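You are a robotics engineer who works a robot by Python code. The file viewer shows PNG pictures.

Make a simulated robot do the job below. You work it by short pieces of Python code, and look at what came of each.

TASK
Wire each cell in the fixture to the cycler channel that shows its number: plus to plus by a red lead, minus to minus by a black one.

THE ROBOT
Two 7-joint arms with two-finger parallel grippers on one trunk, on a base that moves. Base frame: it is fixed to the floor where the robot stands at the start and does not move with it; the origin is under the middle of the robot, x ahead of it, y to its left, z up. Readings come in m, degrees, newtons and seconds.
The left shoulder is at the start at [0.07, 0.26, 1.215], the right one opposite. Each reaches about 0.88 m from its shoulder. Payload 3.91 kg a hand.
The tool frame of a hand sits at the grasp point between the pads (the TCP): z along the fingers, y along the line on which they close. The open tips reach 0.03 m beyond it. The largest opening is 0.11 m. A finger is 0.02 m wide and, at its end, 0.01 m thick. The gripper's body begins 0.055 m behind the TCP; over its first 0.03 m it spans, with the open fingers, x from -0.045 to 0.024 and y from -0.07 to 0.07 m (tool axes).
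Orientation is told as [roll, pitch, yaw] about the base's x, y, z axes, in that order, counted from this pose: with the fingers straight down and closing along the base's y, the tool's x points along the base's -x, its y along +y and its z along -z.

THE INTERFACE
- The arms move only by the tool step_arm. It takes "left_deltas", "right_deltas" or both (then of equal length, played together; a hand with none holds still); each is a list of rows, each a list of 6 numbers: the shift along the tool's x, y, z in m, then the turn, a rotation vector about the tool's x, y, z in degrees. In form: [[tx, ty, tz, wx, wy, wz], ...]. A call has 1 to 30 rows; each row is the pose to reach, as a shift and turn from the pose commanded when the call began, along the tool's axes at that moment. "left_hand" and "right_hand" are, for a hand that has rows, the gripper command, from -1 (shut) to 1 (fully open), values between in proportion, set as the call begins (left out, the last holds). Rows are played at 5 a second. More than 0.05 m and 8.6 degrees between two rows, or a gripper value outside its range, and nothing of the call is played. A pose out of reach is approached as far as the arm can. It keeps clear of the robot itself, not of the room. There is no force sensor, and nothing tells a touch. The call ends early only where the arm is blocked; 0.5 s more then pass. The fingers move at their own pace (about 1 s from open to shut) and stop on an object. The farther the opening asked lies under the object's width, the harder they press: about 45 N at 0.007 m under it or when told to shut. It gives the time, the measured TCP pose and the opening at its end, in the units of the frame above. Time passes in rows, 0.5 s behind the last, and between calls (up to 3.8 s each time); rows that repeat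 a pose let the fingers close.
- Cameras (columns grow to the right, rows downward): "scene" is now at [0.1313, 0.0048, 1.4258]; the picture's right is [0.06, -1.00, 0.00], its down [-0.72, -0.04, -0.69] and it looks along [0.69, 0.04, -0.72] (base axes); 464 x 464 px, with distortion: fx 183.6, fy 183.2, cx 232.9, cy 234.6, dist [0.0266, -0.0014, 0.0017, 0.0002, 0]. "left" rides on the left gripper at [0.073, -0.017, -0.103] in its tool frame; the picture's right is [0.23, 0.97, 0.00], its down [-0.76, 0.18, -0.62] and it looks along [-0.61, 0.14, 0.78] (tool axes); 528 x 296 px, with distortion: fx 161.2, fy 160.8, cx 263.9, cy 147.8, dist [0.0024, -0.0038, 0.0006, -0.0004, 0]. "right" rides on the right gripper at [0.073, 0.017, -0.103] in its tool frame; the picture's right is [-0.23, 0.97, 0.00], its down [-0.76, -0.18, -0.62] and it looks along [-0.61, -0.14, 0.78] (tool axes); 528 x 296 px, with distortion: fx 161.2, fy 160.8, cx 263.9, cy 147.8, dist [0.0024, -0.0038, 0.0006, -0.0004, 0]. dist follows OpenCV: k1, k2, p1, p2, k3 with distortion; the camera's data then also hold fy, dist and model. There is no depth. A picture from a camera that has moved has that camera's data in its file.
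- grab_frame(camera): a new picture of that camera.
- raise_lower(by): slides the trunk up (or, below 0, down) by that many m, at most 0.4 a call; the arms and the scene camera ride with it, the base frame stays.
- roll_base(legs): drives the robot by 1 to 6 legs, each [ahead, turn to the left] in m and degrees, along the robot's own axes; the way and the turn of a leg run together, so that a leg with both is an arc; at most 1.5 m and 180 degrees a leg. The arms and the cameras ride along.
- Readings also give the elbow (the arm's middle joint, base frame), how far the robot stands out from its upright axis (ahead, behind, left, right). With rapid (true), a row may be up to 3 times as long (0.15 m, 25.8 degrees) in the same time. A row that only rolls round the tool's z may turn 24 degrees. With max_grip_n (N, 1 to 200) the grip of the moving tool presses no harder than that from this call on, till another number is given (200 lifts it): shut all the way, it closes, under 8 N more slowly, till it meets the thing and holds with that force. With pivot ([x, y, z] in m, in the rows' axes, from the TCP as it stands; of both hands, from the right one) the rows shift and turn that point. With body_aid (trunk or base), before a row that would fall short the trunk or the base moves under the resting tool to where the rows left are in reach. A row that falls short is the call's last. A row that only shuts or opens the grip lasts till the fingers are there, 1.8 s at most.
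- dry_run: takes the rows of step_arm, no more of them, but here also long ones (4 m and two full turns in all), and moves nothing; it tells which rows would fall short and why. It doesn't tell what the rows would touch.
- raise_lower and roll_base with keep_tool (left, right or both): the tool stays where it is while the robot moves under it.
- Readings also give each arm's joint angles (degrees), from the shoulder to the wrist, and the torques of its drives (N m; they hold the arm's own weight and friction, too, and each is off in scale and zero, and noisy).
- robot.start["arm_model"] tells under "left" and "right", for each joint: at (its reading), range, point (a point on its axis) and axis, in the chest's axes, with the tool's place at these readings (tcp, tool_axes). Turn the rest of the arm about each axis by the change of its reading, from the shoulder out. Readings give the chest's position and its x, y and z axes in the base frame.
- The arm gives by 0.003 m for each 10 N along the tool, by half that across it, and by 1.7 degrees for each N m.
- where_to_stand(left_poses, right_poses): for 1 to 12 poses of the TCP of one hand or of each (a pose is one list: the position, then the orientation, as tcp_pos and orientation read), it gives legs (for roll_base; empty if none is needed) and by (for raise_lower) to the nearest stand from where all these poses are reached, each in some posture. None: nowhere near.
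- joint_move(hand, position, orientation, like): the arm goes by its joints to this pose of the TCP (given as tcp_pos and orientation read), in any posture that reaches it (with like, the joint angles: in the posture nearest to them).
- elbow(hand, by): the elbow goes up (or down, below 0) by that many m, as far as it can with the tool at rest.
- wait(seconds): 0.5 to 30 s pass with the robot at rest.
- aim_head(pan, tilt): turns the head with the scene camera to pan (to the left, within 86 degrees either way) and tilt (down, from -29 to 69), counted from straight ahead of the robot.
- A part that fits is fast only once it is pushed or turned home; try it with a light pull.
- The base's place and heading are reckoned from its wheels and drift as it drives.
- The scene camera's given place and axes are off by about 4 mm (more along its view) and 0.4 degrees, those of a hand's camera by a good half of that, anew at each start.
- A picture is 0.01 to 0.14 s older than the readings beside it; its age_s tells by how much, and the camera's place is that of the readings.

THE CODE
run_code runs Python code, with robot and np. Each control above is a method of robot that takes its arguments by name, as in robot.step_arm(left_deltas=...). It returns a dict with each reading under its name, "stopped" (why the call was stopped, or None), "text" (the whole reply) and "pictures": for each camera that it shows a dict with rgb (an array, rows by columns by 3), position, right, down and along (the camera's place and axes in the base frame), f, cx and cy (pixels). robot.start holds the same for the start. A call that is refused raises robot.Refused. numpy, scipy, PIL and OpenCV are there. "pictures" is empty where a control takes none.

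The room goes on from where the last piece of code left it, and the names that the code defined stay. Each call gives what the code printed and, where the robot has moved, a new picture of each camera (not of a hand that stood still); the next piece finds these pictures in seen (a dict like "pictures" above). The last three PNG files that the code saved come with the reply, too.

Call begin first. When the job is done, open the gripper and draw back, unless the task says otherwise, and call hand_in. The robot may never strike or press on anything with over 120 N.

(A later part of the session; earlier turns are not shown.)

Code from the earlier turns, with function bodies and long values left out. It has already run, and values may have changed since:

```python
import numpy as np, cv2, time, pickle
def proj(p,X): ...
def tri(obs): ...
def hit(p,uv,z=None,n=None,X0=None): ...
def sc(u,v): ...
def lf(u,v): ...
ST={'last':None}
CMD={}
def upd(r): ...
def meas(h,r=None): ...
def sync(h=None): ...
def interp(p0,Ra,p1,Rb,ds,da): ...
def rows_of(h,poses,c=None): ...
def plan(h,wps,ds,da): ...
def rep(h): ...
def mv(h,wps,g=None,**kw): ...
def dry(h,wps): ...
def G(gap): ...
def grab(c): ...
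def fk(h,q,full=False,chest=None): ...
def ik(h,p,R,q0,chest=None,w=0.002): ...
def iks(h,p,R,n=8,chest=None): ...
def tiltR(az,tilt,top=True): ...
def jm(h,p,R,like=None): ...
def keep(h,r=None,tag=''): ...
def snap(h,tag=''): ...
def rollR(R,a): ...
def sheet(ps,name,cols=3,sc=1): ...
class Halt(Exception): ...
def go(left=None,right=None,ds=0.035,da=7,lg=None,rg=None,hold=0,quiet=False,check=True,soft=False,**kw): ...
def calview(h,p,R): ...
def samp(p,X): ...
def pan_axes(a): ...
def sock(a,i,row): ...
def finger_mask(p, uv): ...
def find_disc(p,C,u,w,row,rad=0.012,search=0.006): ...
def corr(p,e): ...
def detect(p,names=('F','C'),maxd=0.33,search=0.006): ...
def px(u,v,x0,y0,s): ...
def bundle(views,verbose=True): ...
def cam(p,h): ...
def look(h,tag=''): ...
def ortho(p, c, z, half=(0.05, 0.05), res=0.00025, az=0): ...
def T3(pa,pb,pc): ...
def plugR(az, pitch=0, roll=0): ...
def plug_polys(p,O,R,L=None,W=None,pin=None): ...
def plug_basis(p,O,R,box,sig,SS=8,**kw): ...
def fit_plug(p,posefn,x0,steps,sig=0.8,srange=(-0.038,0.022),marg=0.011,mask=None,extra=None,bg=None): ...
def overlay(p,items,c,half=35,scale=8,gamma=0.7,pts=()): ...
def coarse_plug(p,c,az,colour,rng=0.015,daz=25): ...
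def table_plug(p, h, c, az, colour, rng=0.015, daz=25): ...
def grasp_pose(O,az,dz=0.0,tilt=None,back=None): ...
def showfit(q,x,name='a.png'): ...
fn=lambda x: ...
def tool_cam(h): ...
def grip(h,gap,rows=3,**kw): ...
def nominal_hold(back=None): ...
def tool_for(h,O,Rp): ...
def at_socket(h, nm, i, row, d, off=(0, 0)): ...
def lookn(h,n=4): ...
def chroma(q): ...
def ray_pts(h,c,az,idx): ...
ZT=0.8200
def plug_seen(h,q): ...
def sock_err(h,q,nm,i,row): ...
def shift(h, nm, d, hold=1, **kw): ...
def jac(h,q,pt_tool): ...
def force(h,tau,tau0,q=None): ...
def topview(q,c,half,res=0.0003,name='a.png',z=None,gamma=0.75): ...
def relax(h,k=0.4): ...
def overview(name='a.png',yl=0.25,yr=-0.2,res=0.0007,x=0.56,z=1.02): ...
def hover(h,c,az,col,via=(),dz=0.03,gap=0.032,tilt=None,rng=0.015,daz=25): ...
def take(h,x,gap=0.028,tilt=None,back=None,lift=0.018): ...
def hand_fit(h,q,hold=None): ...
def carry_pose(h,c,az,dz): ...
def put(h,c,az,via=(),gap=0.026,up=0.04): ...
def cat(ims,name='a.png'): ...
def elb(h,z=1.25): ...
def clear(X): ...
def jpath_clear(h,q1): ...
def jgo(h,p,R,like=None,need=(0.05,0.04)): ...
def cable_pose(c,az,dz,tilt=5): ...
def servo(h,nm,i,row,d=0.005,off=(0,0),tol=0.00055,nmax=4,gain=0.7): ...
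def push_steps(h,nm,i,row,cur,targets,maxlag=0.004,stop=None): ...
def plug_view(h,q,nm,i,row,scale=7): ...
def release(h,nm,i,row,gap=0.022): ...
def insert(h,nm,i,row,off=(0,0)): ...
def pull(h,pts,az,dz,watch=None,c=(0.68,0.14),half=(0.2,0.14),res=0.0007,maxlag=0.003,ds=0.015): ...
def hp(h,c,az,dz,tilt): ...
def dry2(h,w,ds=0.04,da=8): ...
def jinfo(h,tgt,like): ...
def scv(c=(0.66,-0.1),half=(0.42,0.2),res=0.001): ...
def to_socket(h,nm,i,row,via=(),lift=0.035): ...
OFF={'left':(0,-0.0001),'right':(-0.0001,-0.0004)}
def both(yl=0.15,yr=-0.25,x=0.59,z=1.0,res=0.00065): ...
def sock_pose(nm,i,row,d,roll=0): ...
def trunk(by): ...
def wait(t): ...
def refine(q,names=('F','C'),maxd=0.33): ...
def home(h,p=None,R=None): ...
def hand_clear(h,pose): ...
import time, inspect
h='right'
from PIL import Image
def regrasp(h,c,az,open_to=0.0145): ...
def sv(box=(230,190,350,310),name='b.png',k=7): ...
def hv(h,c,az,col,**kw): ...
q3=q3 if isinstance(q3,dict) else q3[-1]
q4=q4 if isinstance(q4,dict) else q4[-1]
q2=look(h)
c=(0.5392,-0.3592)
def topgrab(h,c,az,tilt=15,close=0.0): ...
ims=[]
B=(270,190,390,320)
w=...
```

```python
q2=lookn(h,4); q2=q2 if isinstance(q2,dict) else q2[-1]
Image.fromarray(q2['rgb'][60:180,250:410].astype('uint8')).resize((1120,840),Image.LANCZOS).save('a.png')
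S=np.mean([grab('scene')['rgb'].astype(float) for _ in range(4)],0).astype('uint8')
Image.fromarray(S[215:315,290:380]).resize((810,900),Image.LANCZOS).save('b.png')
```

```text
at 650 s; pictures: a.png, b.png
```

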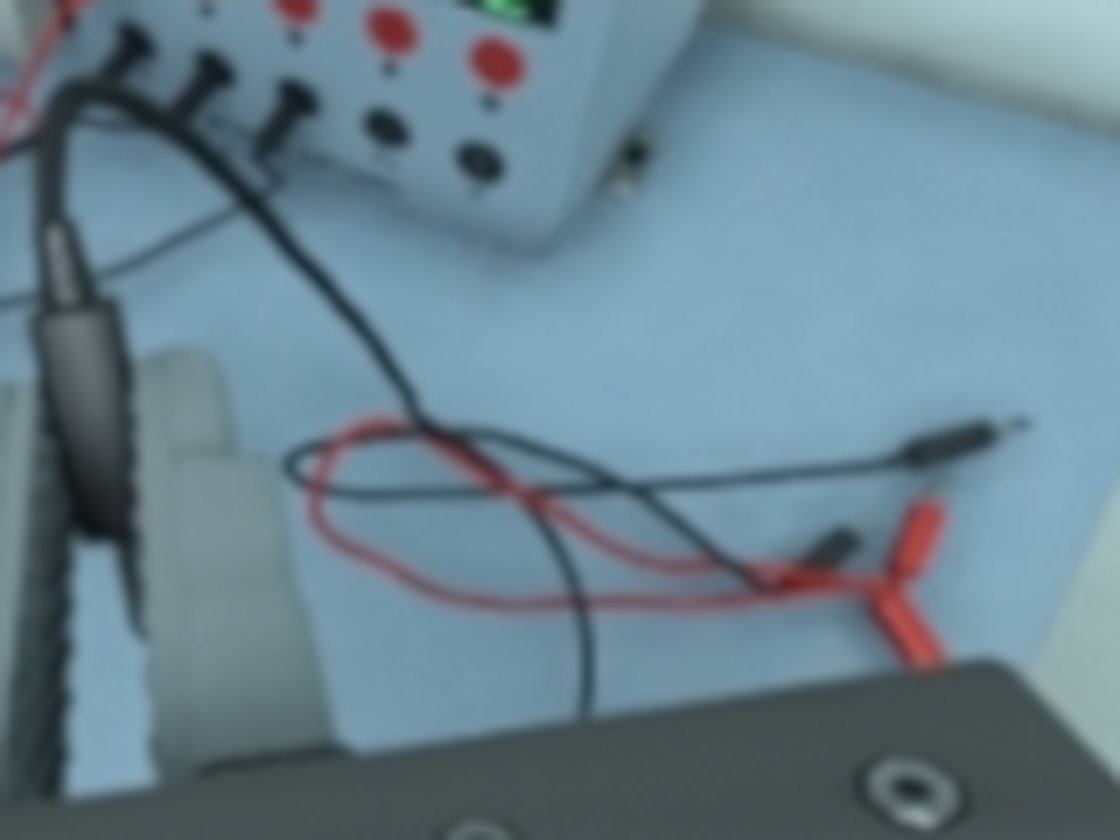

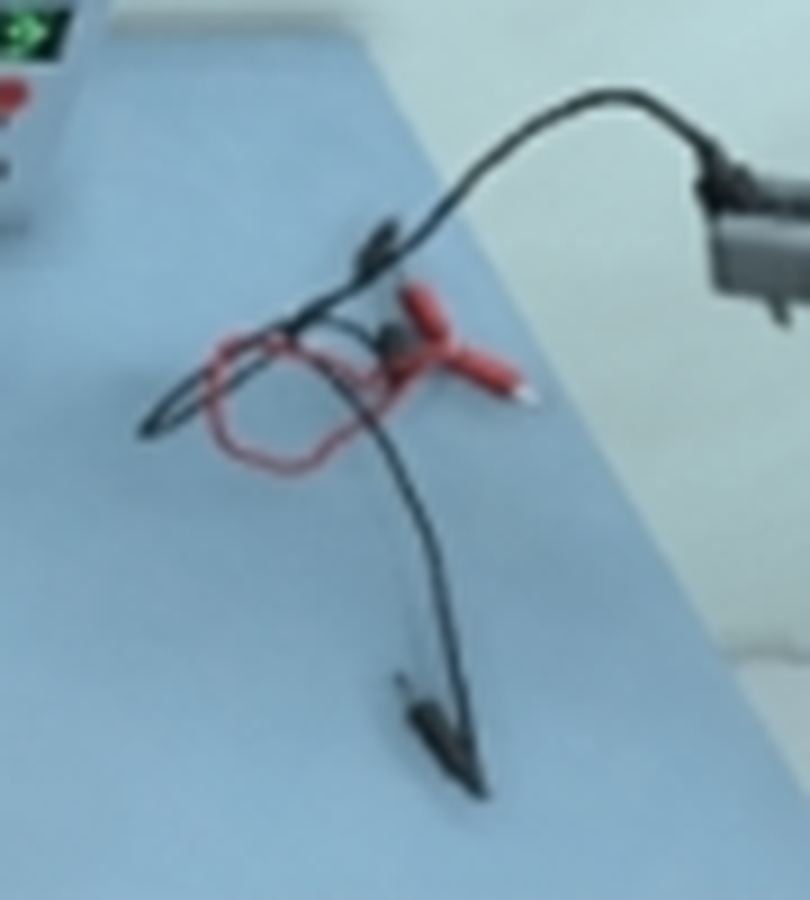

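```python
ims=[]
B=(240,160,380,320)
mv(h,[cable_pose((0.56,-0.27),50,0.42,70)],ds=0.02,hold=2,quiet=True); ims.append(sv(B,None,3))
mv(h,[cable_pose((0.57,-0.24),55,0.48,75)],ds=0.02,hold=2,quiet=True); ims.append(sv(B,None,3))
rep(h)
Image.fromarray(np.hstack(ims)).save('a.png')
print(ST['last'].keys())
```

```text
right [ 0.5538 -0.2639  1.3166] [  -0.4   75.3 -125.4] gap 0.0107 err mm [ 0.4 -0.2 -0.8] [ 0.3 -0.1 -0. ] q [82.8, 80.7, -56.5, 133.4, -33.2, 9.6, -74.8]
dict_keys(['stopped', 'text', 't', 'left_tcp_pos', 'left_orientation', 'left_finger_gap', 'left_joint angles', 'left_joint torques', 'left_elbow', 'right_tcp_pos', 'right_orientation', 'right_finger_gap', 'right_joint angles', 'right_joint torques', 'right_elbow', "right joints allow a turn about the tool's z of", 'trunk travel left (down, up)', 'robot x, y, heading', 'stands out', 'chest position', 'chest axes', 'head pan, tilt', 'pictures'])
at 654 s; pictures: scene, right, a.png
```

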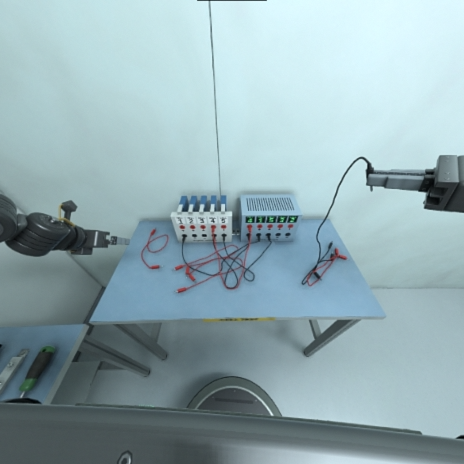

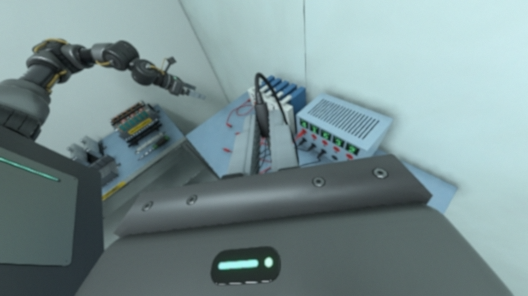

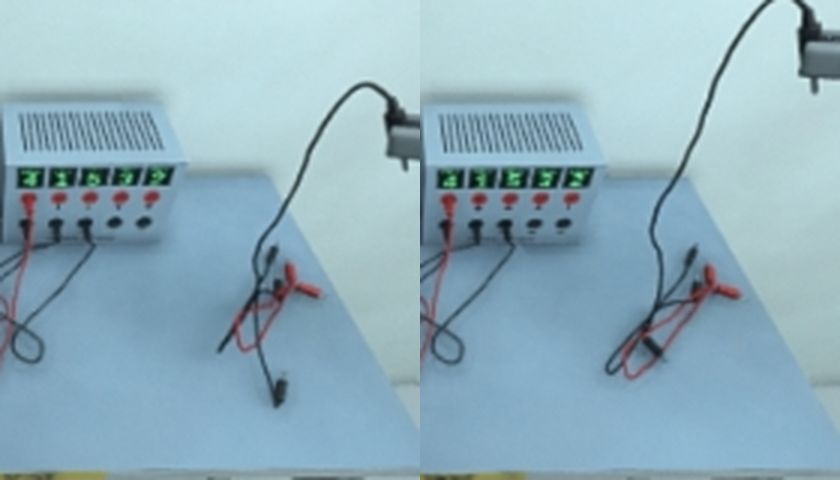

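```python
print(ST['last']['trunk travel left (down, up)'], ST['last']['chest position'])
ims=[]
trunk(0.06); ims.append(sv((260,210,370,320),None,4))
trunk(0.07); ims.append(sv((260,210,370,320),None,4))
rep(h)
Image.fromarray(np.hstack(ims)).save('a.png')
```

```text
[-0.794, 0.146] [0.0901, -0.0001, 1.2878]
trunk [0.0906, -0.0005, 1.3476] None
trunk [0.0902, 0.0006, 1.4164] None
right [ 0.5528 -0.2644  1.4476] [  -0.4   75.2 -125.4] gap 0.0107 err mm [0. 0. 0.] [0. 0. 0.] q [82.1, 80.6, -55.4, 133.4, -33.6, 9.7, -74.7]
at 658 s; pictures: scene, right, left, a.png
```

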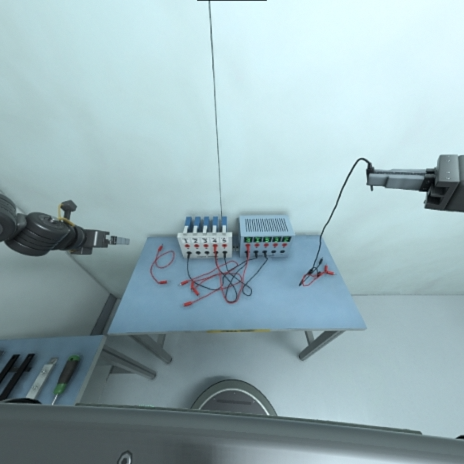

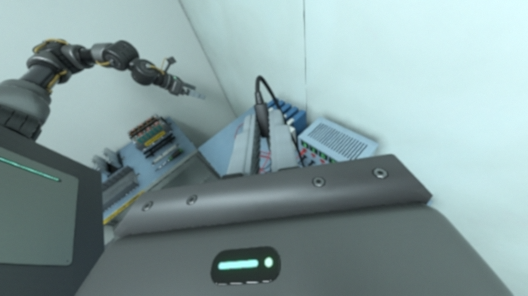

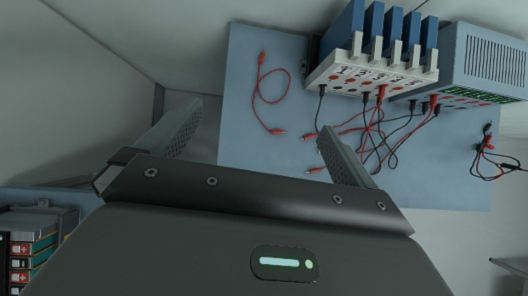

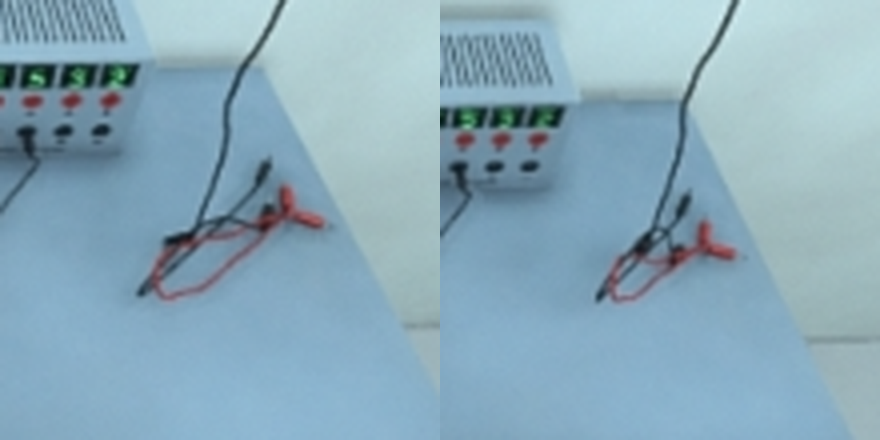

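```python
ql=lookn('left',4); ql=ql if isinstance(ql,dict) else ql[-1]
a=np.array(Image.fromarray(np.clip(ql['rgb'][100:210,438:528].astype(float)*1.4,0,255).astype('uint8')).resize((630,770),Image.LANCZOS))
mv(h,[cable_pose((0.58,-0.19),58,0.64,75)],ds=0.015,hold=4)
b=sv((260,200,350,310),None,7)
ql=lookn('left',4); ql=ql if isinstance(ql,dict) else ql[-1]
c_=np.array(Image.fromarray(np.clip(ql['rgb'][100:210,438:528].astype(float)*1.4,0,255).astype('uint8')).resize((630,770),Image.LANCZOS))
Image.fromarray(np.hstack([a,b,c_])).save('a.png')
```

```text
right [ 0.5642 -0.2145  1.4764] [   0.    74.7 -122.1] gap 0.0108 err mm [-0.4  0.1 -1. ] [-0.3  0.2 -0.1] q [88.4, 69.4, -53.5, 131.9, -41.7, 6.7, -68.8]
at 663 s; pictures: scene, right, a.png
```

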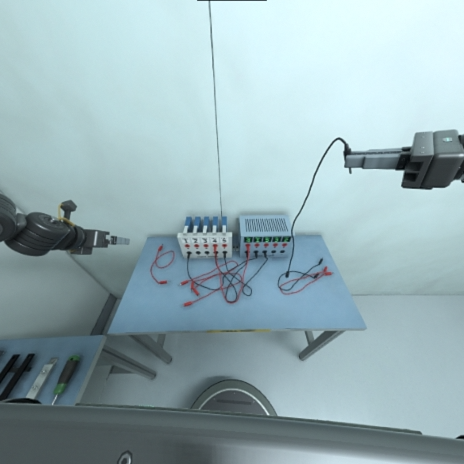

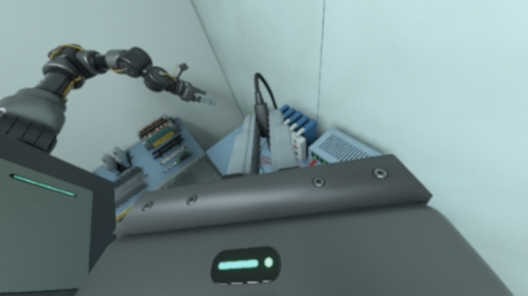

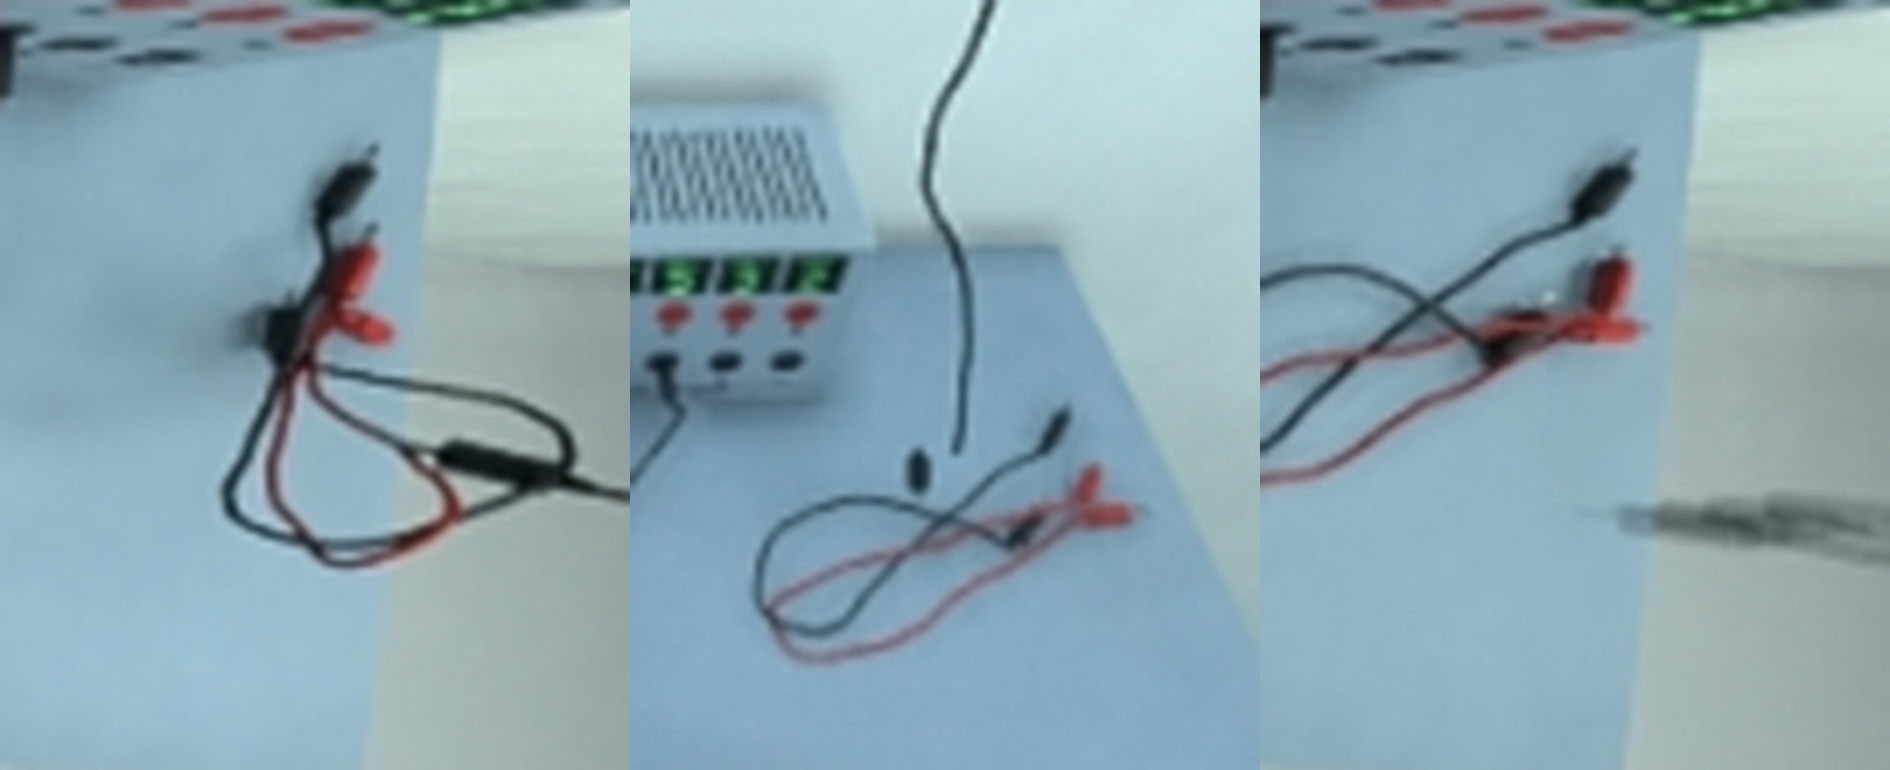

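```python
mv(h,[cable_pose((0.55,-0.13),58,0.63,75)],ds=0.01,hold=2)
wait(5)
s=grab('scene'); ql=look('left')
Image.fromarray(s['rgb'][220:330,220:330]).resize((770,770),Image.LANCZOS).save('a.png')
Image.fromarray(np.clip(ql['rgb'][90:230,388:528].astype(float)*1.4,0,255).astype('uint8')).resize((840,840),Image.LANCZOS).save('b.png')
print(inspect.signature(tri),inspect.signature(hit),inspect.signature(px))
```

```text
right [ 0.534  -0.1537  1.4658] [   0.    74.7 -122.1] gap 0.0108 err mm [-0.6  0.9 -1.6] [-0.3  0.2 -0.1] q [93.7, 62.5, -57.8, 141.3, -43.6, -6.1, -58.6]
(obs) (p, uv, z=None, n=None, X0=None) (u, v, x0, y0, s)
at 674 s; pictures: scene, right, a.png, b.png
```

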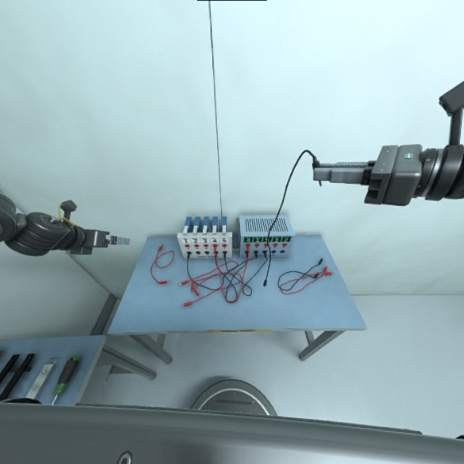

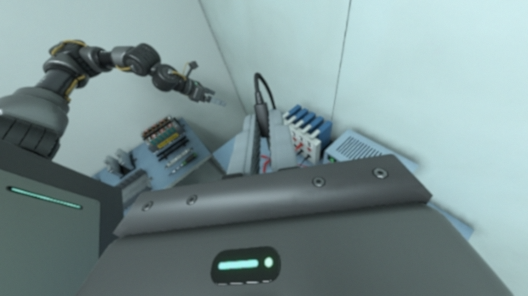

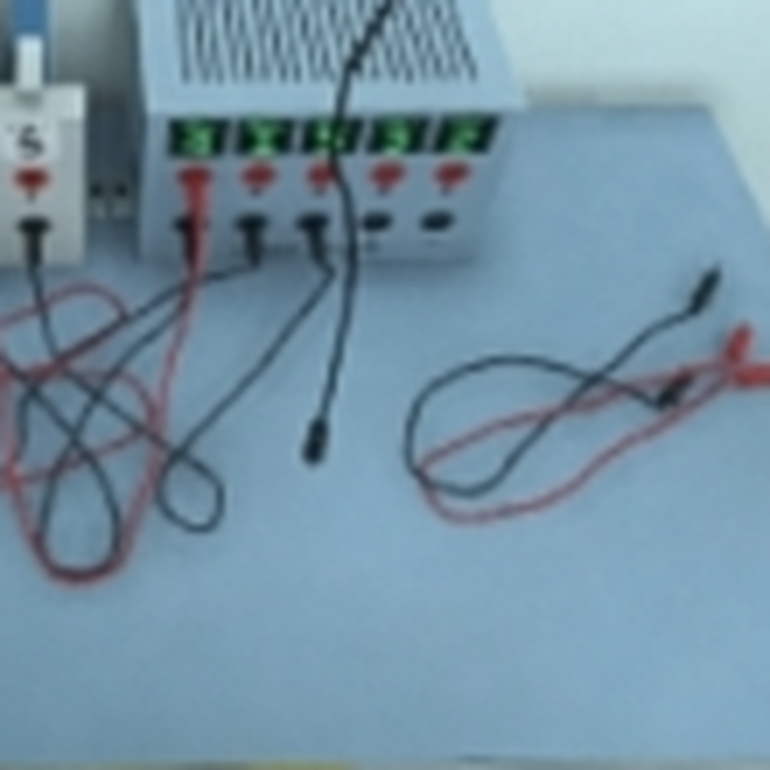

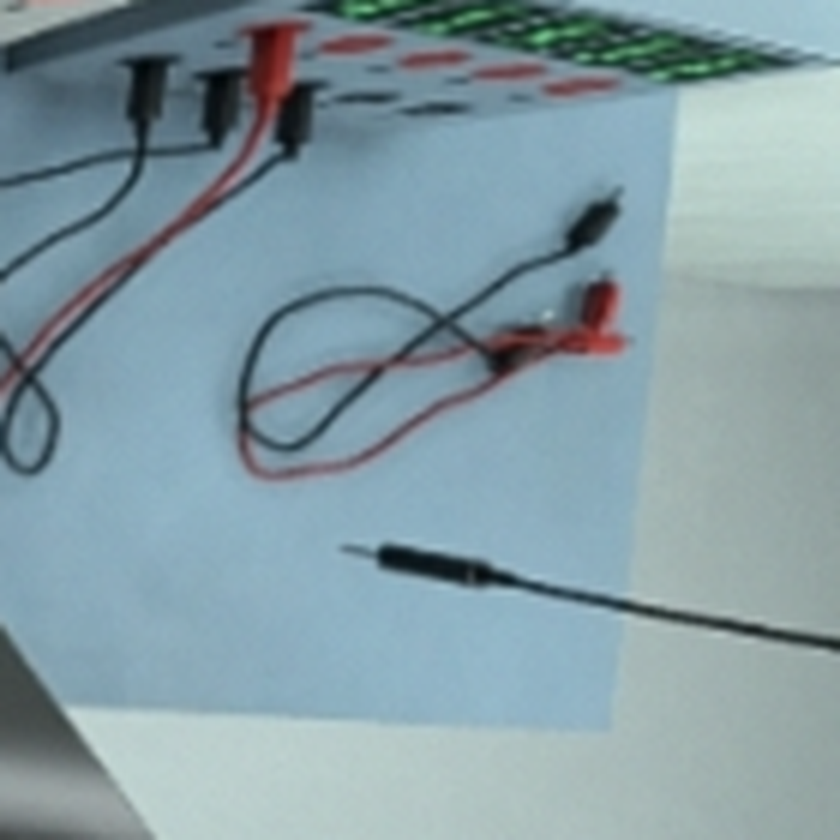

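```python
X=tri([(s,px(313,462,220,220,7)),(ql,px(380,556,388,90,6))]); print(X)
im=scv((0.66,-0.15),(0.36,0.2),0.0008); Image.fromarray(np.asarray(im)).save('a.png')
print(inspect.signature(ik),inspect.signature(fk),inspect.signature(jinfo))
print([ (j['range']) for j in robot.start['arm_model']['right']['joints']] if 'joints' in robot.start['arm_model']['right'] else robot.start['arm_model']['right'])
```

```text
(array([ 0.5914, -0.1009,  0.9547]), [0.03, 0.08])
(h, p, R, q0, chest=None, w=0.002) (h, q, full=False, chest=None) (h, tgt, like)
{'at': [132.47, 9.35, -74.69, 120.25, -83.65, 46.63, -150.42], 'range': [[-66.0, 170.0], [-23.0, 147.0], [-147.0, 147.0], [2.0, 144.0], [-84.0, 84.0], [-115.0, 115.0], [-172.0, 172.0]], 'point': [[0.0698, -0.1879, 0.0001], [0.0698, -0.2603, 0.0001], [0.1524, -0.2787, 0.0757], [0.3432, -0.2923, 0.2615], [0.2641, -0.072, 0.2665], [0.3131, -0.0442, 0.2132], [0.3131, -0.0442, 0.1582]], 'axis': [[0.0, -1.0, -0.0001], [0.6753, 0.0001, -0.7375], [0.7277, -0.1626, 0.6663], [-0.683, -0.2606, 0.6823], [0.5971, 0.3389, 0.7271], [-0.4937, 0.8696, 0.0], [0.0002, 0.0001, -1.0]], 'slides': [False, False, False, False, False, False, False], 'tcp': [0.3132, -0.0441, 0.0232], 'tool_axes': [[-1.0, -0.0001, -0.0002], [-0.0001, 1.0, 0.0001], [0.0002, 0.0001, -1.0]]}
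at 674 s; pictures: a.png
```

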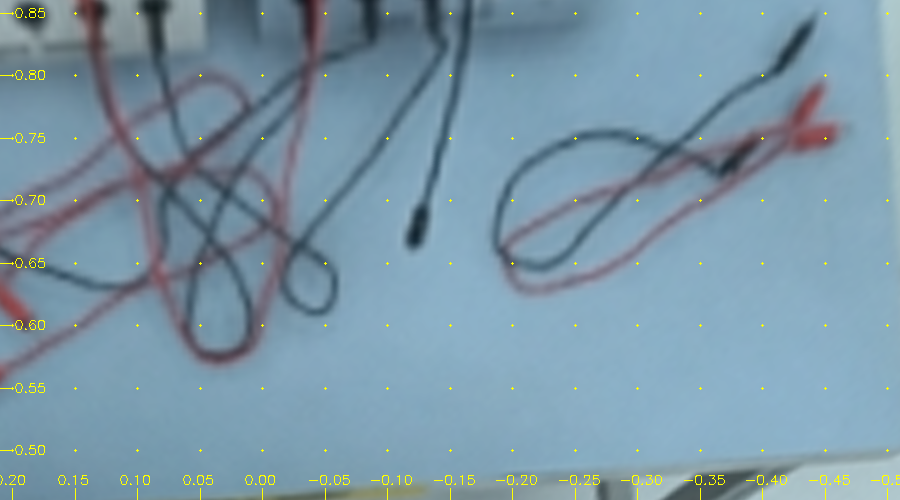

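```python
mv(h,[cable_pose((0.545,-0.11),58,0.63,75)],ds=0.006,hold=2,quiet=True)
trunk(-0.10)
wait(2)
p,R=CMD[h] if isinstance(CMD[h],tuple) else (CMD[h]['p'],CMD[h]['R'])
print(p)
ims=[]
B=(220,240,330,330)
ims.append(sv(B,None,4))
w=[(p+[0,0,-0.015],R),(p+[-0.035,0.012,-0.035],R),(p+[-0.06,0.02,-0.065],R),(p+[-0.07,0.02,-0.10],R)]
print(dry(h,w))
mv(h,w,ds=0.008,hold=2); ims.append(sv(B,None,4))
Image.fromarray(np.hstack(ims)).save('a.png')
```

```text
trunk [0.0909, -0.0008, 1.3193] None
[ 0.5277 -0.1339  1.3675]
right hand would fall short: row 2, 3, 4 (row 2: joint 4 at its end (1 is at the shoulder); short by 0.04 m and 0.0 degrees; the last pose is in reach with the trunk moved by -0.2 m; with body_aid the robot looks for a place from which the rows are in reach)
Traceback (most recent call last):
  File "code146", line 11, in <module>
    mv(h,w,ds=0.008,hold=2); ims.append(sv(B,None,4))
    ~~^^^^^^^^^^^^^^^^^^^^^
Halt: DRY: right hand would fall short: row 3, 4, 5, 6, 7, 8, 9, 10, 11, 12, 13, 14, 15, 16, 17, 18, 19, 20 (row 3: joint 4 at its end (1 is at the shoulder); short by 0.004 m and 0.0 degrees; the last pose is in reach with the trunk moved by -0.2 m; with body_aid the robot looks for a place from which the rows are in reach)
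at 680 s; pictures: scene, right, left
```

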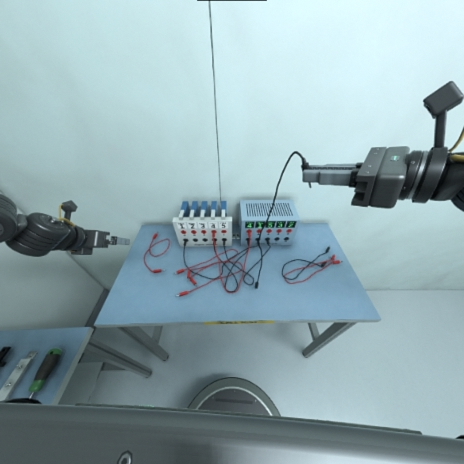

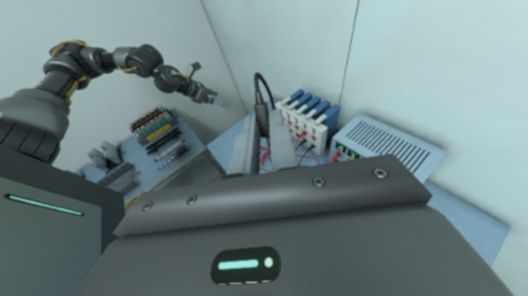

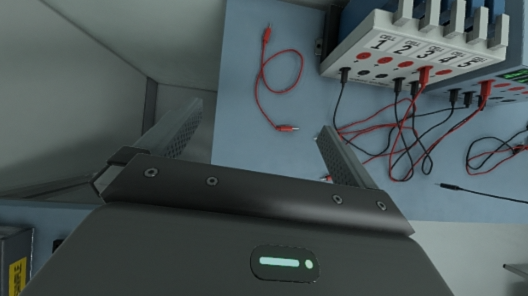

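```python
w=[cable_pose((0.545,-0.11),62,0.513,75),cable_pose((0.53,-0.11),78,0.495,75),cable_pose((0.515,-0.11),90,0.465,72),cable_pose((0.51,-0.115),95,0.43,68)]
print(dry(h,w))
ims=[sv(B,None,4)]
mv(h,w,ds=0.008,da=2.5,hold=2); ims.append(sv(B,None,4))
Image.fromarray(np.hstack(ims)).save('a.png')
```

```text
every row is in reach
right [ 0.5147 -0.1439  1.2692] [  0.   68.1 -84.6] gap 0.0108 err mm [ 2.3 -1.2 -1.3] [0.1 0.  0.4] q [78.8, 58.5, -61.4, 124.6, -41.3, 31.6, -96.9]
at 685 s; pictures: scene, right, a.png
```

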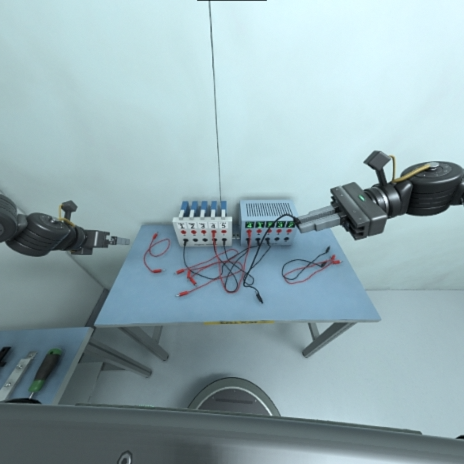

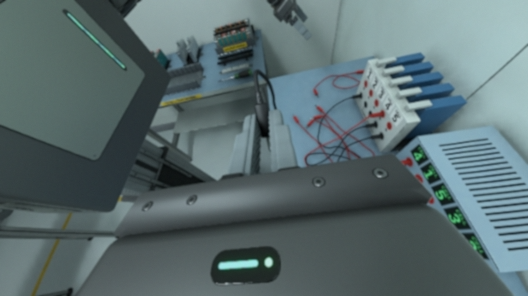

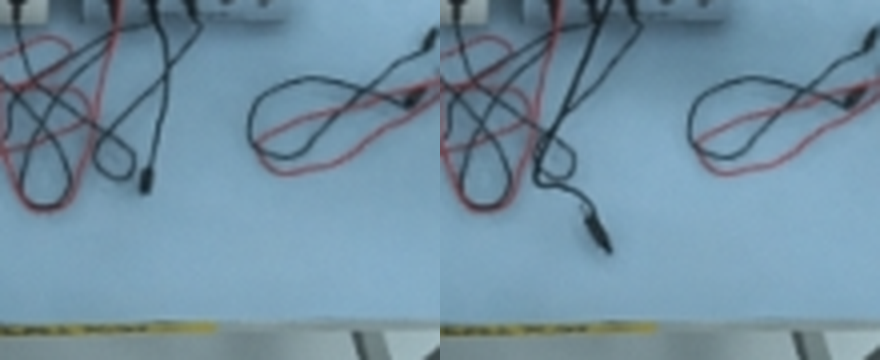

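```python
w=[cable_pose((0.52,-0.22),85,0.38,65),cable_pose((0.53,-0.33),75,0.27,50),cable_pose((0.55,-0.40),65,0.15,35),cable_pose((0.56,-0.41),60,0.08,25)]
print(dry(h,w))
mv(h,w,ds=0.015,hold=2)
trunk(1.27-ST['last']['chest position'][2]) if False else None
im=scv((0.64,-0.17),(0.36,0.2),0.0008); Image.fromarray(np.asarray(im)).save('a.png')
```

```text
every row is in reach
right [ 0.5578 -0.4204  0.931 ] [   0.1   25.  -119.5] gap 0.0108 err mm [ 4.1  0.6 -0.4] [-0.  -0.1  0.5] q [61.4, 70.7, -81.8, 101.0, -52.2, 1.5, -124.8]
at 693 s; pictures: scene, right, a.png
```

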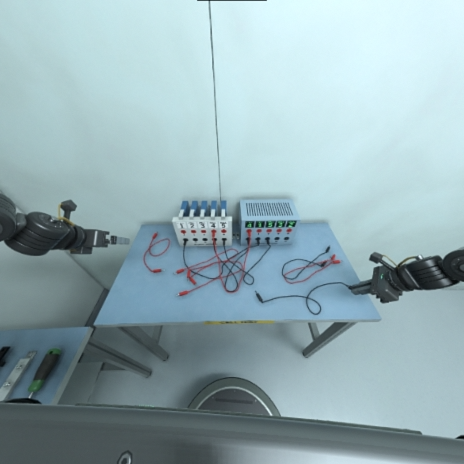

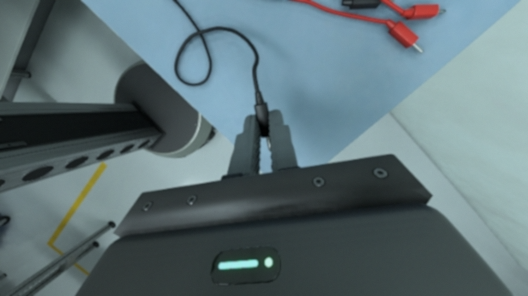

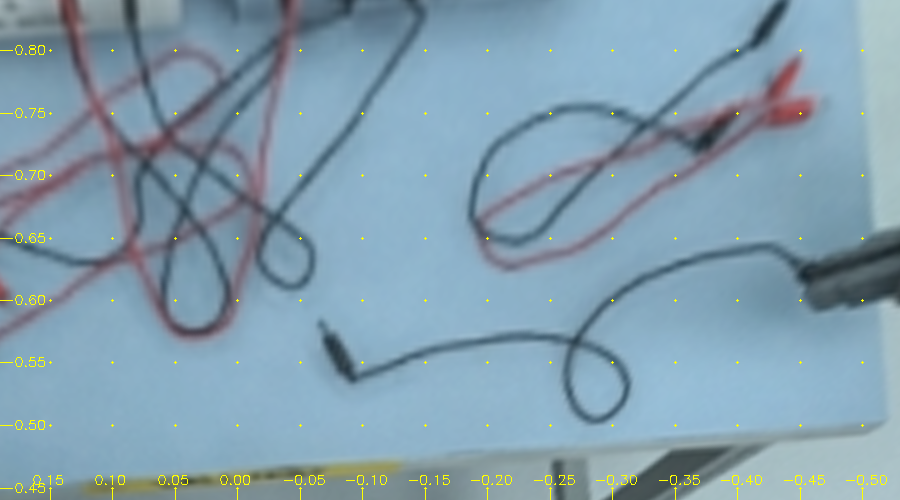

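```python
trunk(-0.04)
print(ST['last']['chest position']); rep('left'); rep('right')
L='left'
O=np.array([0.571,-0.072,ZT+0.005])
for az in [32,15,0]:
    w=[hp(L,(0.60,0.25),-20,0.2,42),hp(L,(0.58,0.05),0,0.14,45),grasp_pose(O,az,0.05),grasp_pose(O,az,0.0)]
    print(az,dry(L,w))
```

```text
trunk [0.09, 0.0006, 1.2794] None
[0.09, 0.0006, 1.2794]
left [0.5999 0.4404 1.0392] [ -0.3  38.  179.5] gap 0.1097 err mm [0. 0. 0.] [0. 0. 0.] q [106.3, 74.8, -116.0, 123.6, -51.0, -29.0, -50.5]
right [ 0.559  -0.4206  0.891 ] [   0.1   25.  -119.5] gap 0.0108 err mm [0. 0. 0.] [0. 0. 0.] q [60.9, 70.4, -81.6, 100.8, -51.9, 1.4, -125.0]
32 left hand would fall short: row 3, 4 (row 3: joint 2, 5 at its end (1 is at the shoulder); short by 0.135 m and 26.0 degrees; another posture of the arm reaches the last pose; with body_aid the robot looks for a place from which the rows are in reach)
15 left hand would fall short: row 3, 4 (row 3: joint 2, 5 at its end (1 is at the shoulder); short by 0.119 m and 12.0 degrees; another posture of the arm reaches the last pose; with body_aid the robot looks for a place from which the rows are in reach)
0 left hand would fall short: row 3, 4 (row 3: joint 2, 5 at its end (1 is at the shoulder); short by 0.095 m and 0.0 degrees; another posture of the arm reaches the last pose; with body_aid the robot looks for a place from which the rows are in reach)
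at 694 s; pictures: scene, right, left
```

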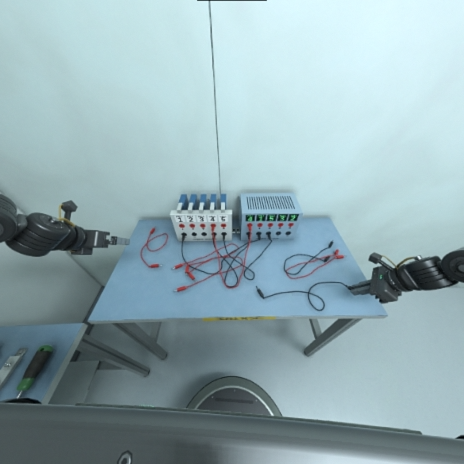

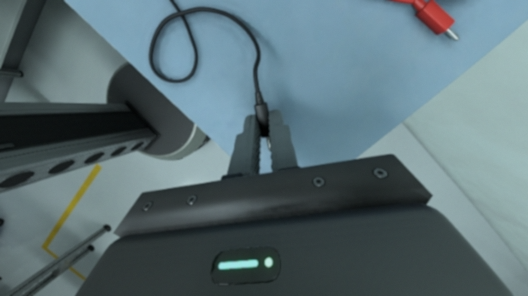

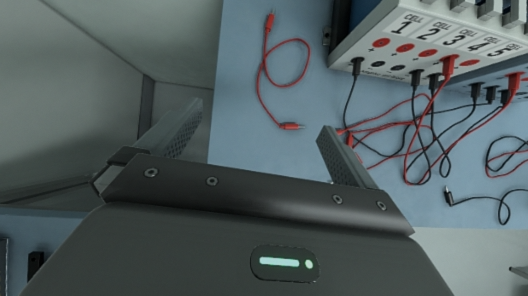

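```python
c=(0.558,-0.080)
for tilt in [0,10,20]:
    w=[cable_pose((0.60,0.28),0,0.2,25),cable_pose((0.58,0.08),15,0.15,tilt),cable_pose(c,32,0.05,tilt),cable_pose(c,32,0.0,tilt)]
    print(tilt,dry(L,w))
O=np.array([0.565,0.125,ZT+0.005])
for az in [-10,-30,-50]:
    w=[hp(L,(0.60,0.25),-20,0.2,42),grasp_pose(O,az,0.05),grasp_pose(O,az,0.0)]
    print(az,dry(L,w))
im=scv((0.64,0.15),(0.3,0.2),0.0007); Image.fromarray(np.asarray(im)).save('a.png')
```

```text
0 every row is in reach
10 every row is in reach
20 every row is in reach
-10 every row is in reach
-30 every row is in reach
-50 every row is in reach
at 694 s; pictures: scene, a.png
```

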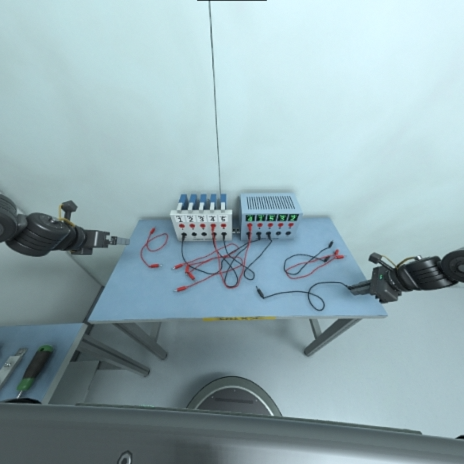

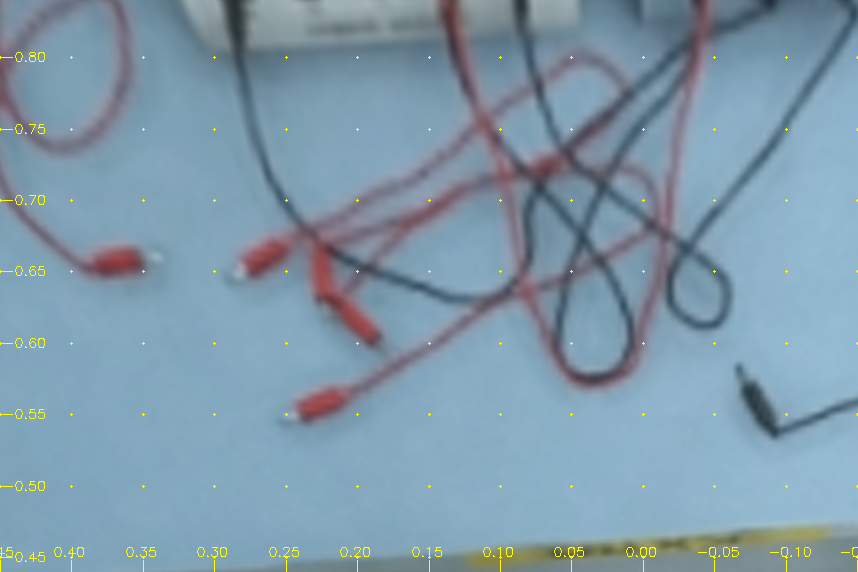

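```python
w=[cable_pose((0.60,0.28),0,0.2,25),cable_pose((0.58,0.08),15,0.15,20),cable_pose(c,32,0.07,20),cable_pose(c,32,0.03,20)]
mv(L,w,g=G(0.03),hold=1)
q2=look(L)
t=topview(q2,(0.56,-0.08),(0.06,0.05),0.0002,'a.png')
```

```text
left [ 0.5503 -0.0868  0.8805] [  -0.2   20.  -148.1] gap 0.0306 err mm [ 1.  -1.4 -1.1] [ 0.2  0.1 -0. ] q [81.9, -23.7, -112.4, 71.3, -82.5, -16.5, 40.3]
at 698 s; pictures: scene, left, a.png
```

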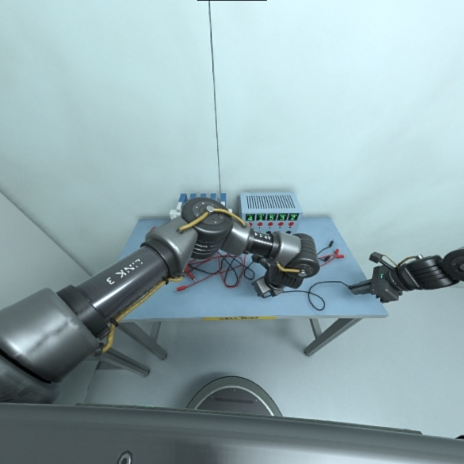

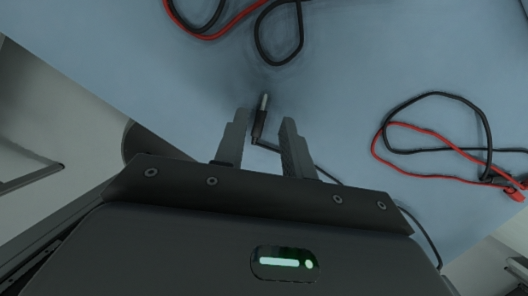

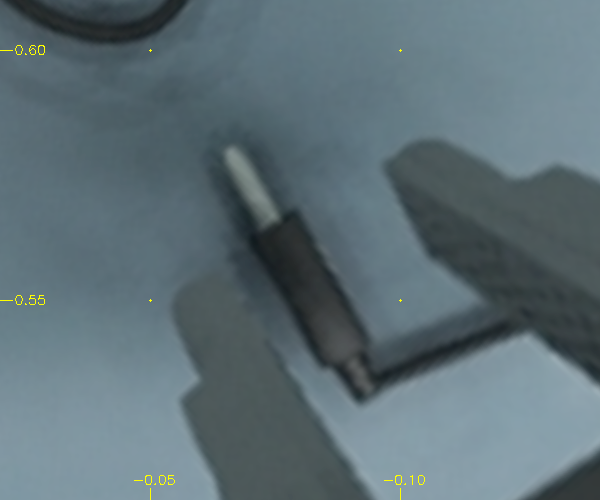

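```python
c=(0.5535,-0.0812)
print(dry(L,[cable_pose(c,28,0.02,15),cable_pose(c,28,0.0,15)]))
mv(L,[cable_pose(c,28,0.02,15)],hold=1,quiet=True)
topgrab(L,c,28,15)
mv(L,[cable_pose(c,28,0.03,15)],ds=0.015,quiet=True)
go(left=[cable_pose((0.54,0.0),10,0.04,15),cable_pose((0.535,0.10),-8,0.02,15)],right=[cable_pose((0.56,-0.34),62,0.04,22),cable_pose((0.56,-0.25),65,0.04,20)],ds=0.015,hold=1)
im=scv((0.64,-0.05),(0.36,0.2),0.0008); Image.fromarray(np.asarray(im)).save('a.png')
```

```text
every row is in reach
left [ 0.5482 -0.0842  0.8518] [  -0.3   15.1 -152.1] gap 0.0109 err mm [ 1.6  0.6 -0.3] [ 0.3  0.  -0. ] q [80.1, -21.6, -115.3, 71.1, -75.0, -14.4, 33.5]
left [0.5277 0.1011 0.8705] [  0.1  15.  172.2] gap 0.0109 err mm [ 0.4  0.  -1.1] [-0.1  0.   0.2] q [87.6, 10.5, -121.8, 114.7, -61.9, -30.0, 3.5]
right [ 0.5561 -0.2604  0.8912] [  -0.3   20.2 -115.3] gap 0.0108 err mm [ 0.4 -1.1 -0.4] [ 0.3  0.2 -0.2] q [64.7, 52.2, -82.5, 112.5, -63.1, -15.3, -102.7]
at 706 s; pictures: scene, right, left, a.png
```

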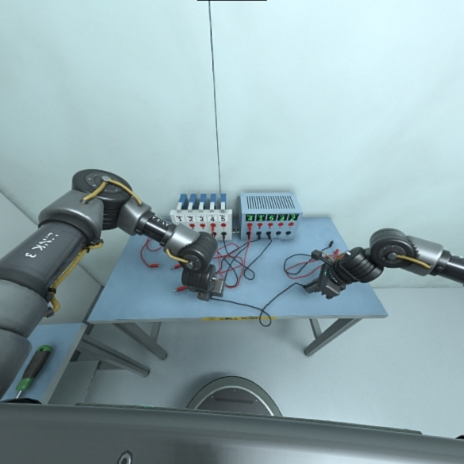

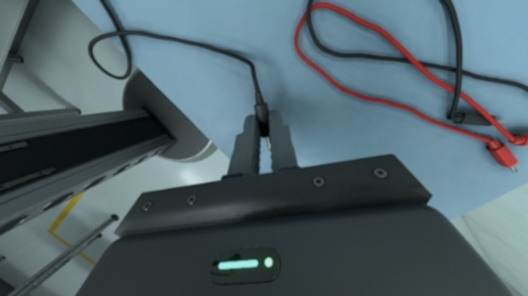

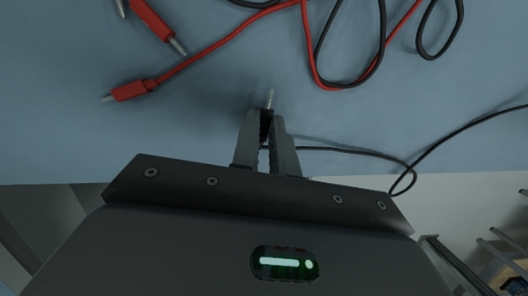

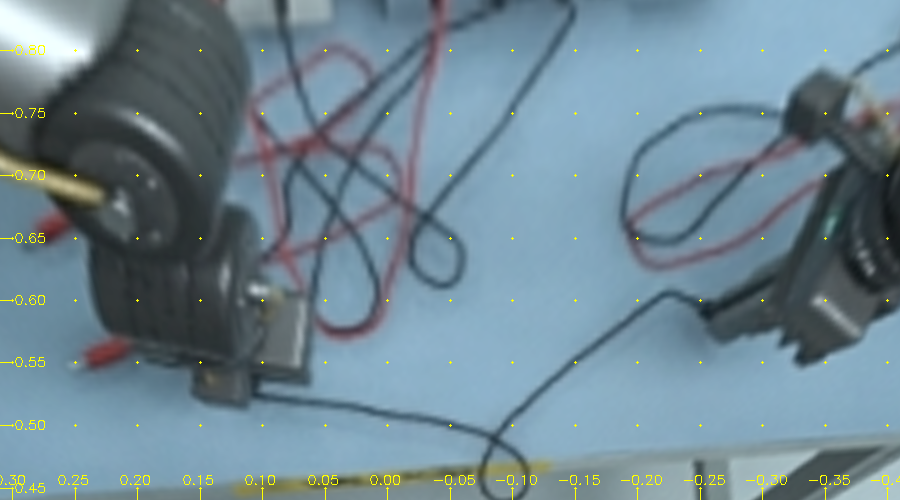

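```python
def topput(h,c,az,tilt=15,gap=0.028,up=0.035):
    mv(h,[cable_pose(c,az,0.006,tilt)],ds=0.012,hold=1,quiet=True)
    mv(h,[cable_pose(c,az,0.001,tilt)],ds=0.004,hold=1,quiet=True)
    grip(h,0.016,2); grip(h,gap,2)
    mv(h,[cable_pose(c,az,up,tilt)],ds=0.015,quiet=True)
topput(L,(0.548,0.105),-8)
x=hv(L,(0.56,0.103),-8,'k')
```

```text
plug at [ 0.5629  0.1037 -8.5974] res 8.7 match 0.65
at 713 s; pictures: scene, left, b.png, a.png
```

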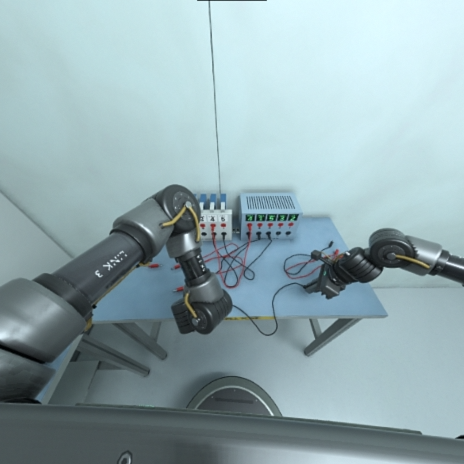

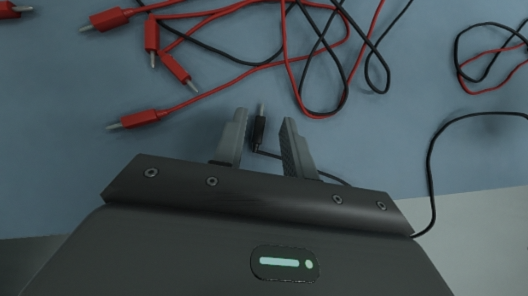

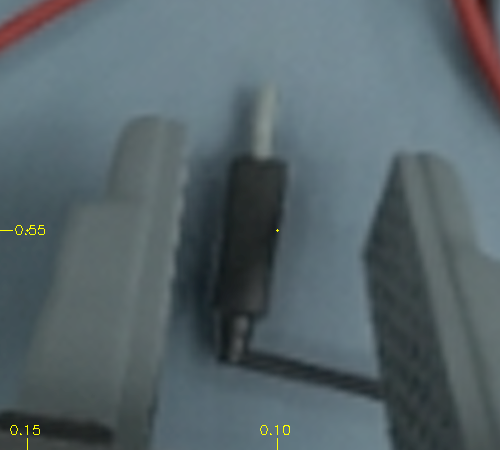

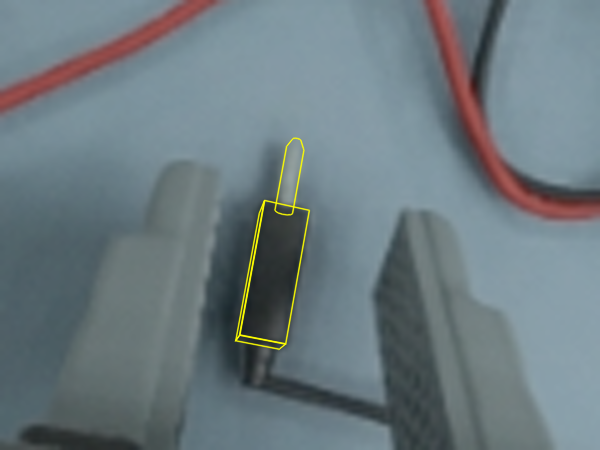

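```python
im,q=take(L,x)
g=ST['last']['left_finger_gap']
if 0.009<g<0.0117:
    go(left=[hp(L,(0.60,0.12),-5,0.09,45),hp(L,(0.66,0.16),0,0.11,45)],right=[cable_pose((0.57,-0.23),65,0.05,20),cable_pose((0.59,-0.19),68,0.05,20)],ds=0.02,hold=1)
    im2=to_socket(L,'F',2,0,via=[],lift=0.03)
    cat([im,im2])
else:
    cat([im])
```

```text
gap 0.0107 0.0107 touch mm 0.8 0.8 in hand (along, left) mm [ 1.  -0.2] res 6.0
left [0.6267 0.1576 0.9583] [  0.1  45.  179.8] gap 0.0106 err mm [ 1.3 -1.6  0. ] [-0.1  0.  -0.3] q [98.7, 12.9, -129.5, 121.0, -66.6, -54.2, 19.3]
right [ 0.5863 -0.2001  0.9022] [  -0.2   20.1 -112.1] gap 0.0108 err mm [ 0.1 -0.6  0.6] [ 0.2  0.1 -0. ] q [69.1, 42.0, -83.5, 107.2, -66.6, -14.5, -99.6]
left [0.7484 0.1655 0.8941] [  -0.2   45.1 -175.9] gap 0.0106 err mm [ 0.8 -0.2  1.9] [ 0.1 -0.1 -0. ] q [86.6, 17.0, -124.5, 88.6, -40.6, -45.8, -20.0]
in hand now [0.4 0.2]
at 722 s; pictures: scene, right, left, a.png
```

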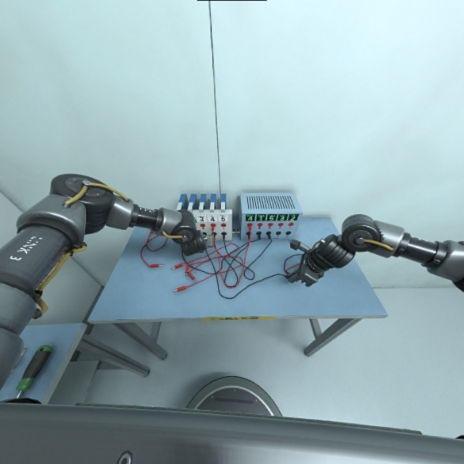

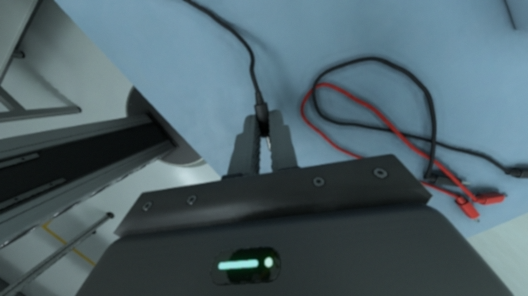

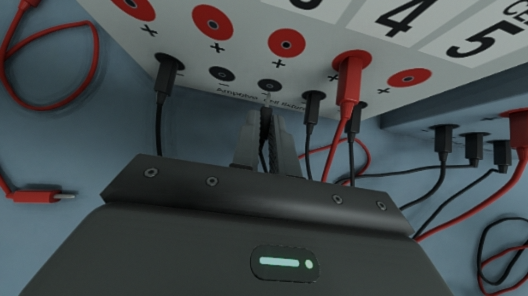

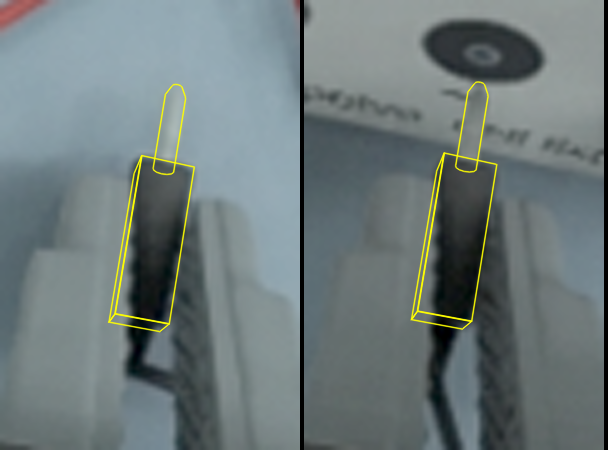

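```python
mv('right',[cable_pose((0.59,-0.165),70,0.05,20)],quiet=True)
ok,ims=insert(L,'F',2,0,OFF[L]); print(ok); cat(ims)
```

```text
gap,right,up mm [6.68 0.17 0.72] ang [-0.1  0.1] discs 7
  gap,right,up mm [5.69 0.73 0.52] ang [-0.  0.] discs 7
  gap,right,up mm [5.62 0.45 0.35] ang [-0.  0.] discs 7
  cmd -2.0 seen [-2.2 -0.3 -0.7] lag -0.2 [-0. -0.] 8
  cmd -5.0 seen [-3.6 -0.1 -0.6] lag 1.4 [-0.   0.1] 6
  cmd -8.0 seen [-5.8 -0.  -0.5] lag 2.2 [-0.  -0.1] 8
  cmd -14.0 seen [-10.9  -0.   -0.5] lag 3.1 [-0.1 -0.1] 7
  cmd -19.0 seen [-13.1  -0.   -0.5] lag 5.9 [-0.  -0.4] 6
  cmd -21.5 seen [-16.7  -0.   -0.4] lag 4.8 [-0.  -0.1] 8
  cmd -23.0 seen [-17.4  -0.   -0.4] lag 5.6 [-0.  -0.2] 7
  cmd -24.5 seen [-17.5  -0.   -0.4] lag 7.0 [-0.1 -0.4] 8
  cmd -15.3 seen [-17.5  -0.   -0.3] lag -2.2 [-0.2  0.2] 7
  cmd -17.8 seen [-17.4  -0.   -0.3] lag 0.3 [-0.2  0.3] 8
seated F 2 0
True
at 733 s; pictures: scene, right, left, a.png
```

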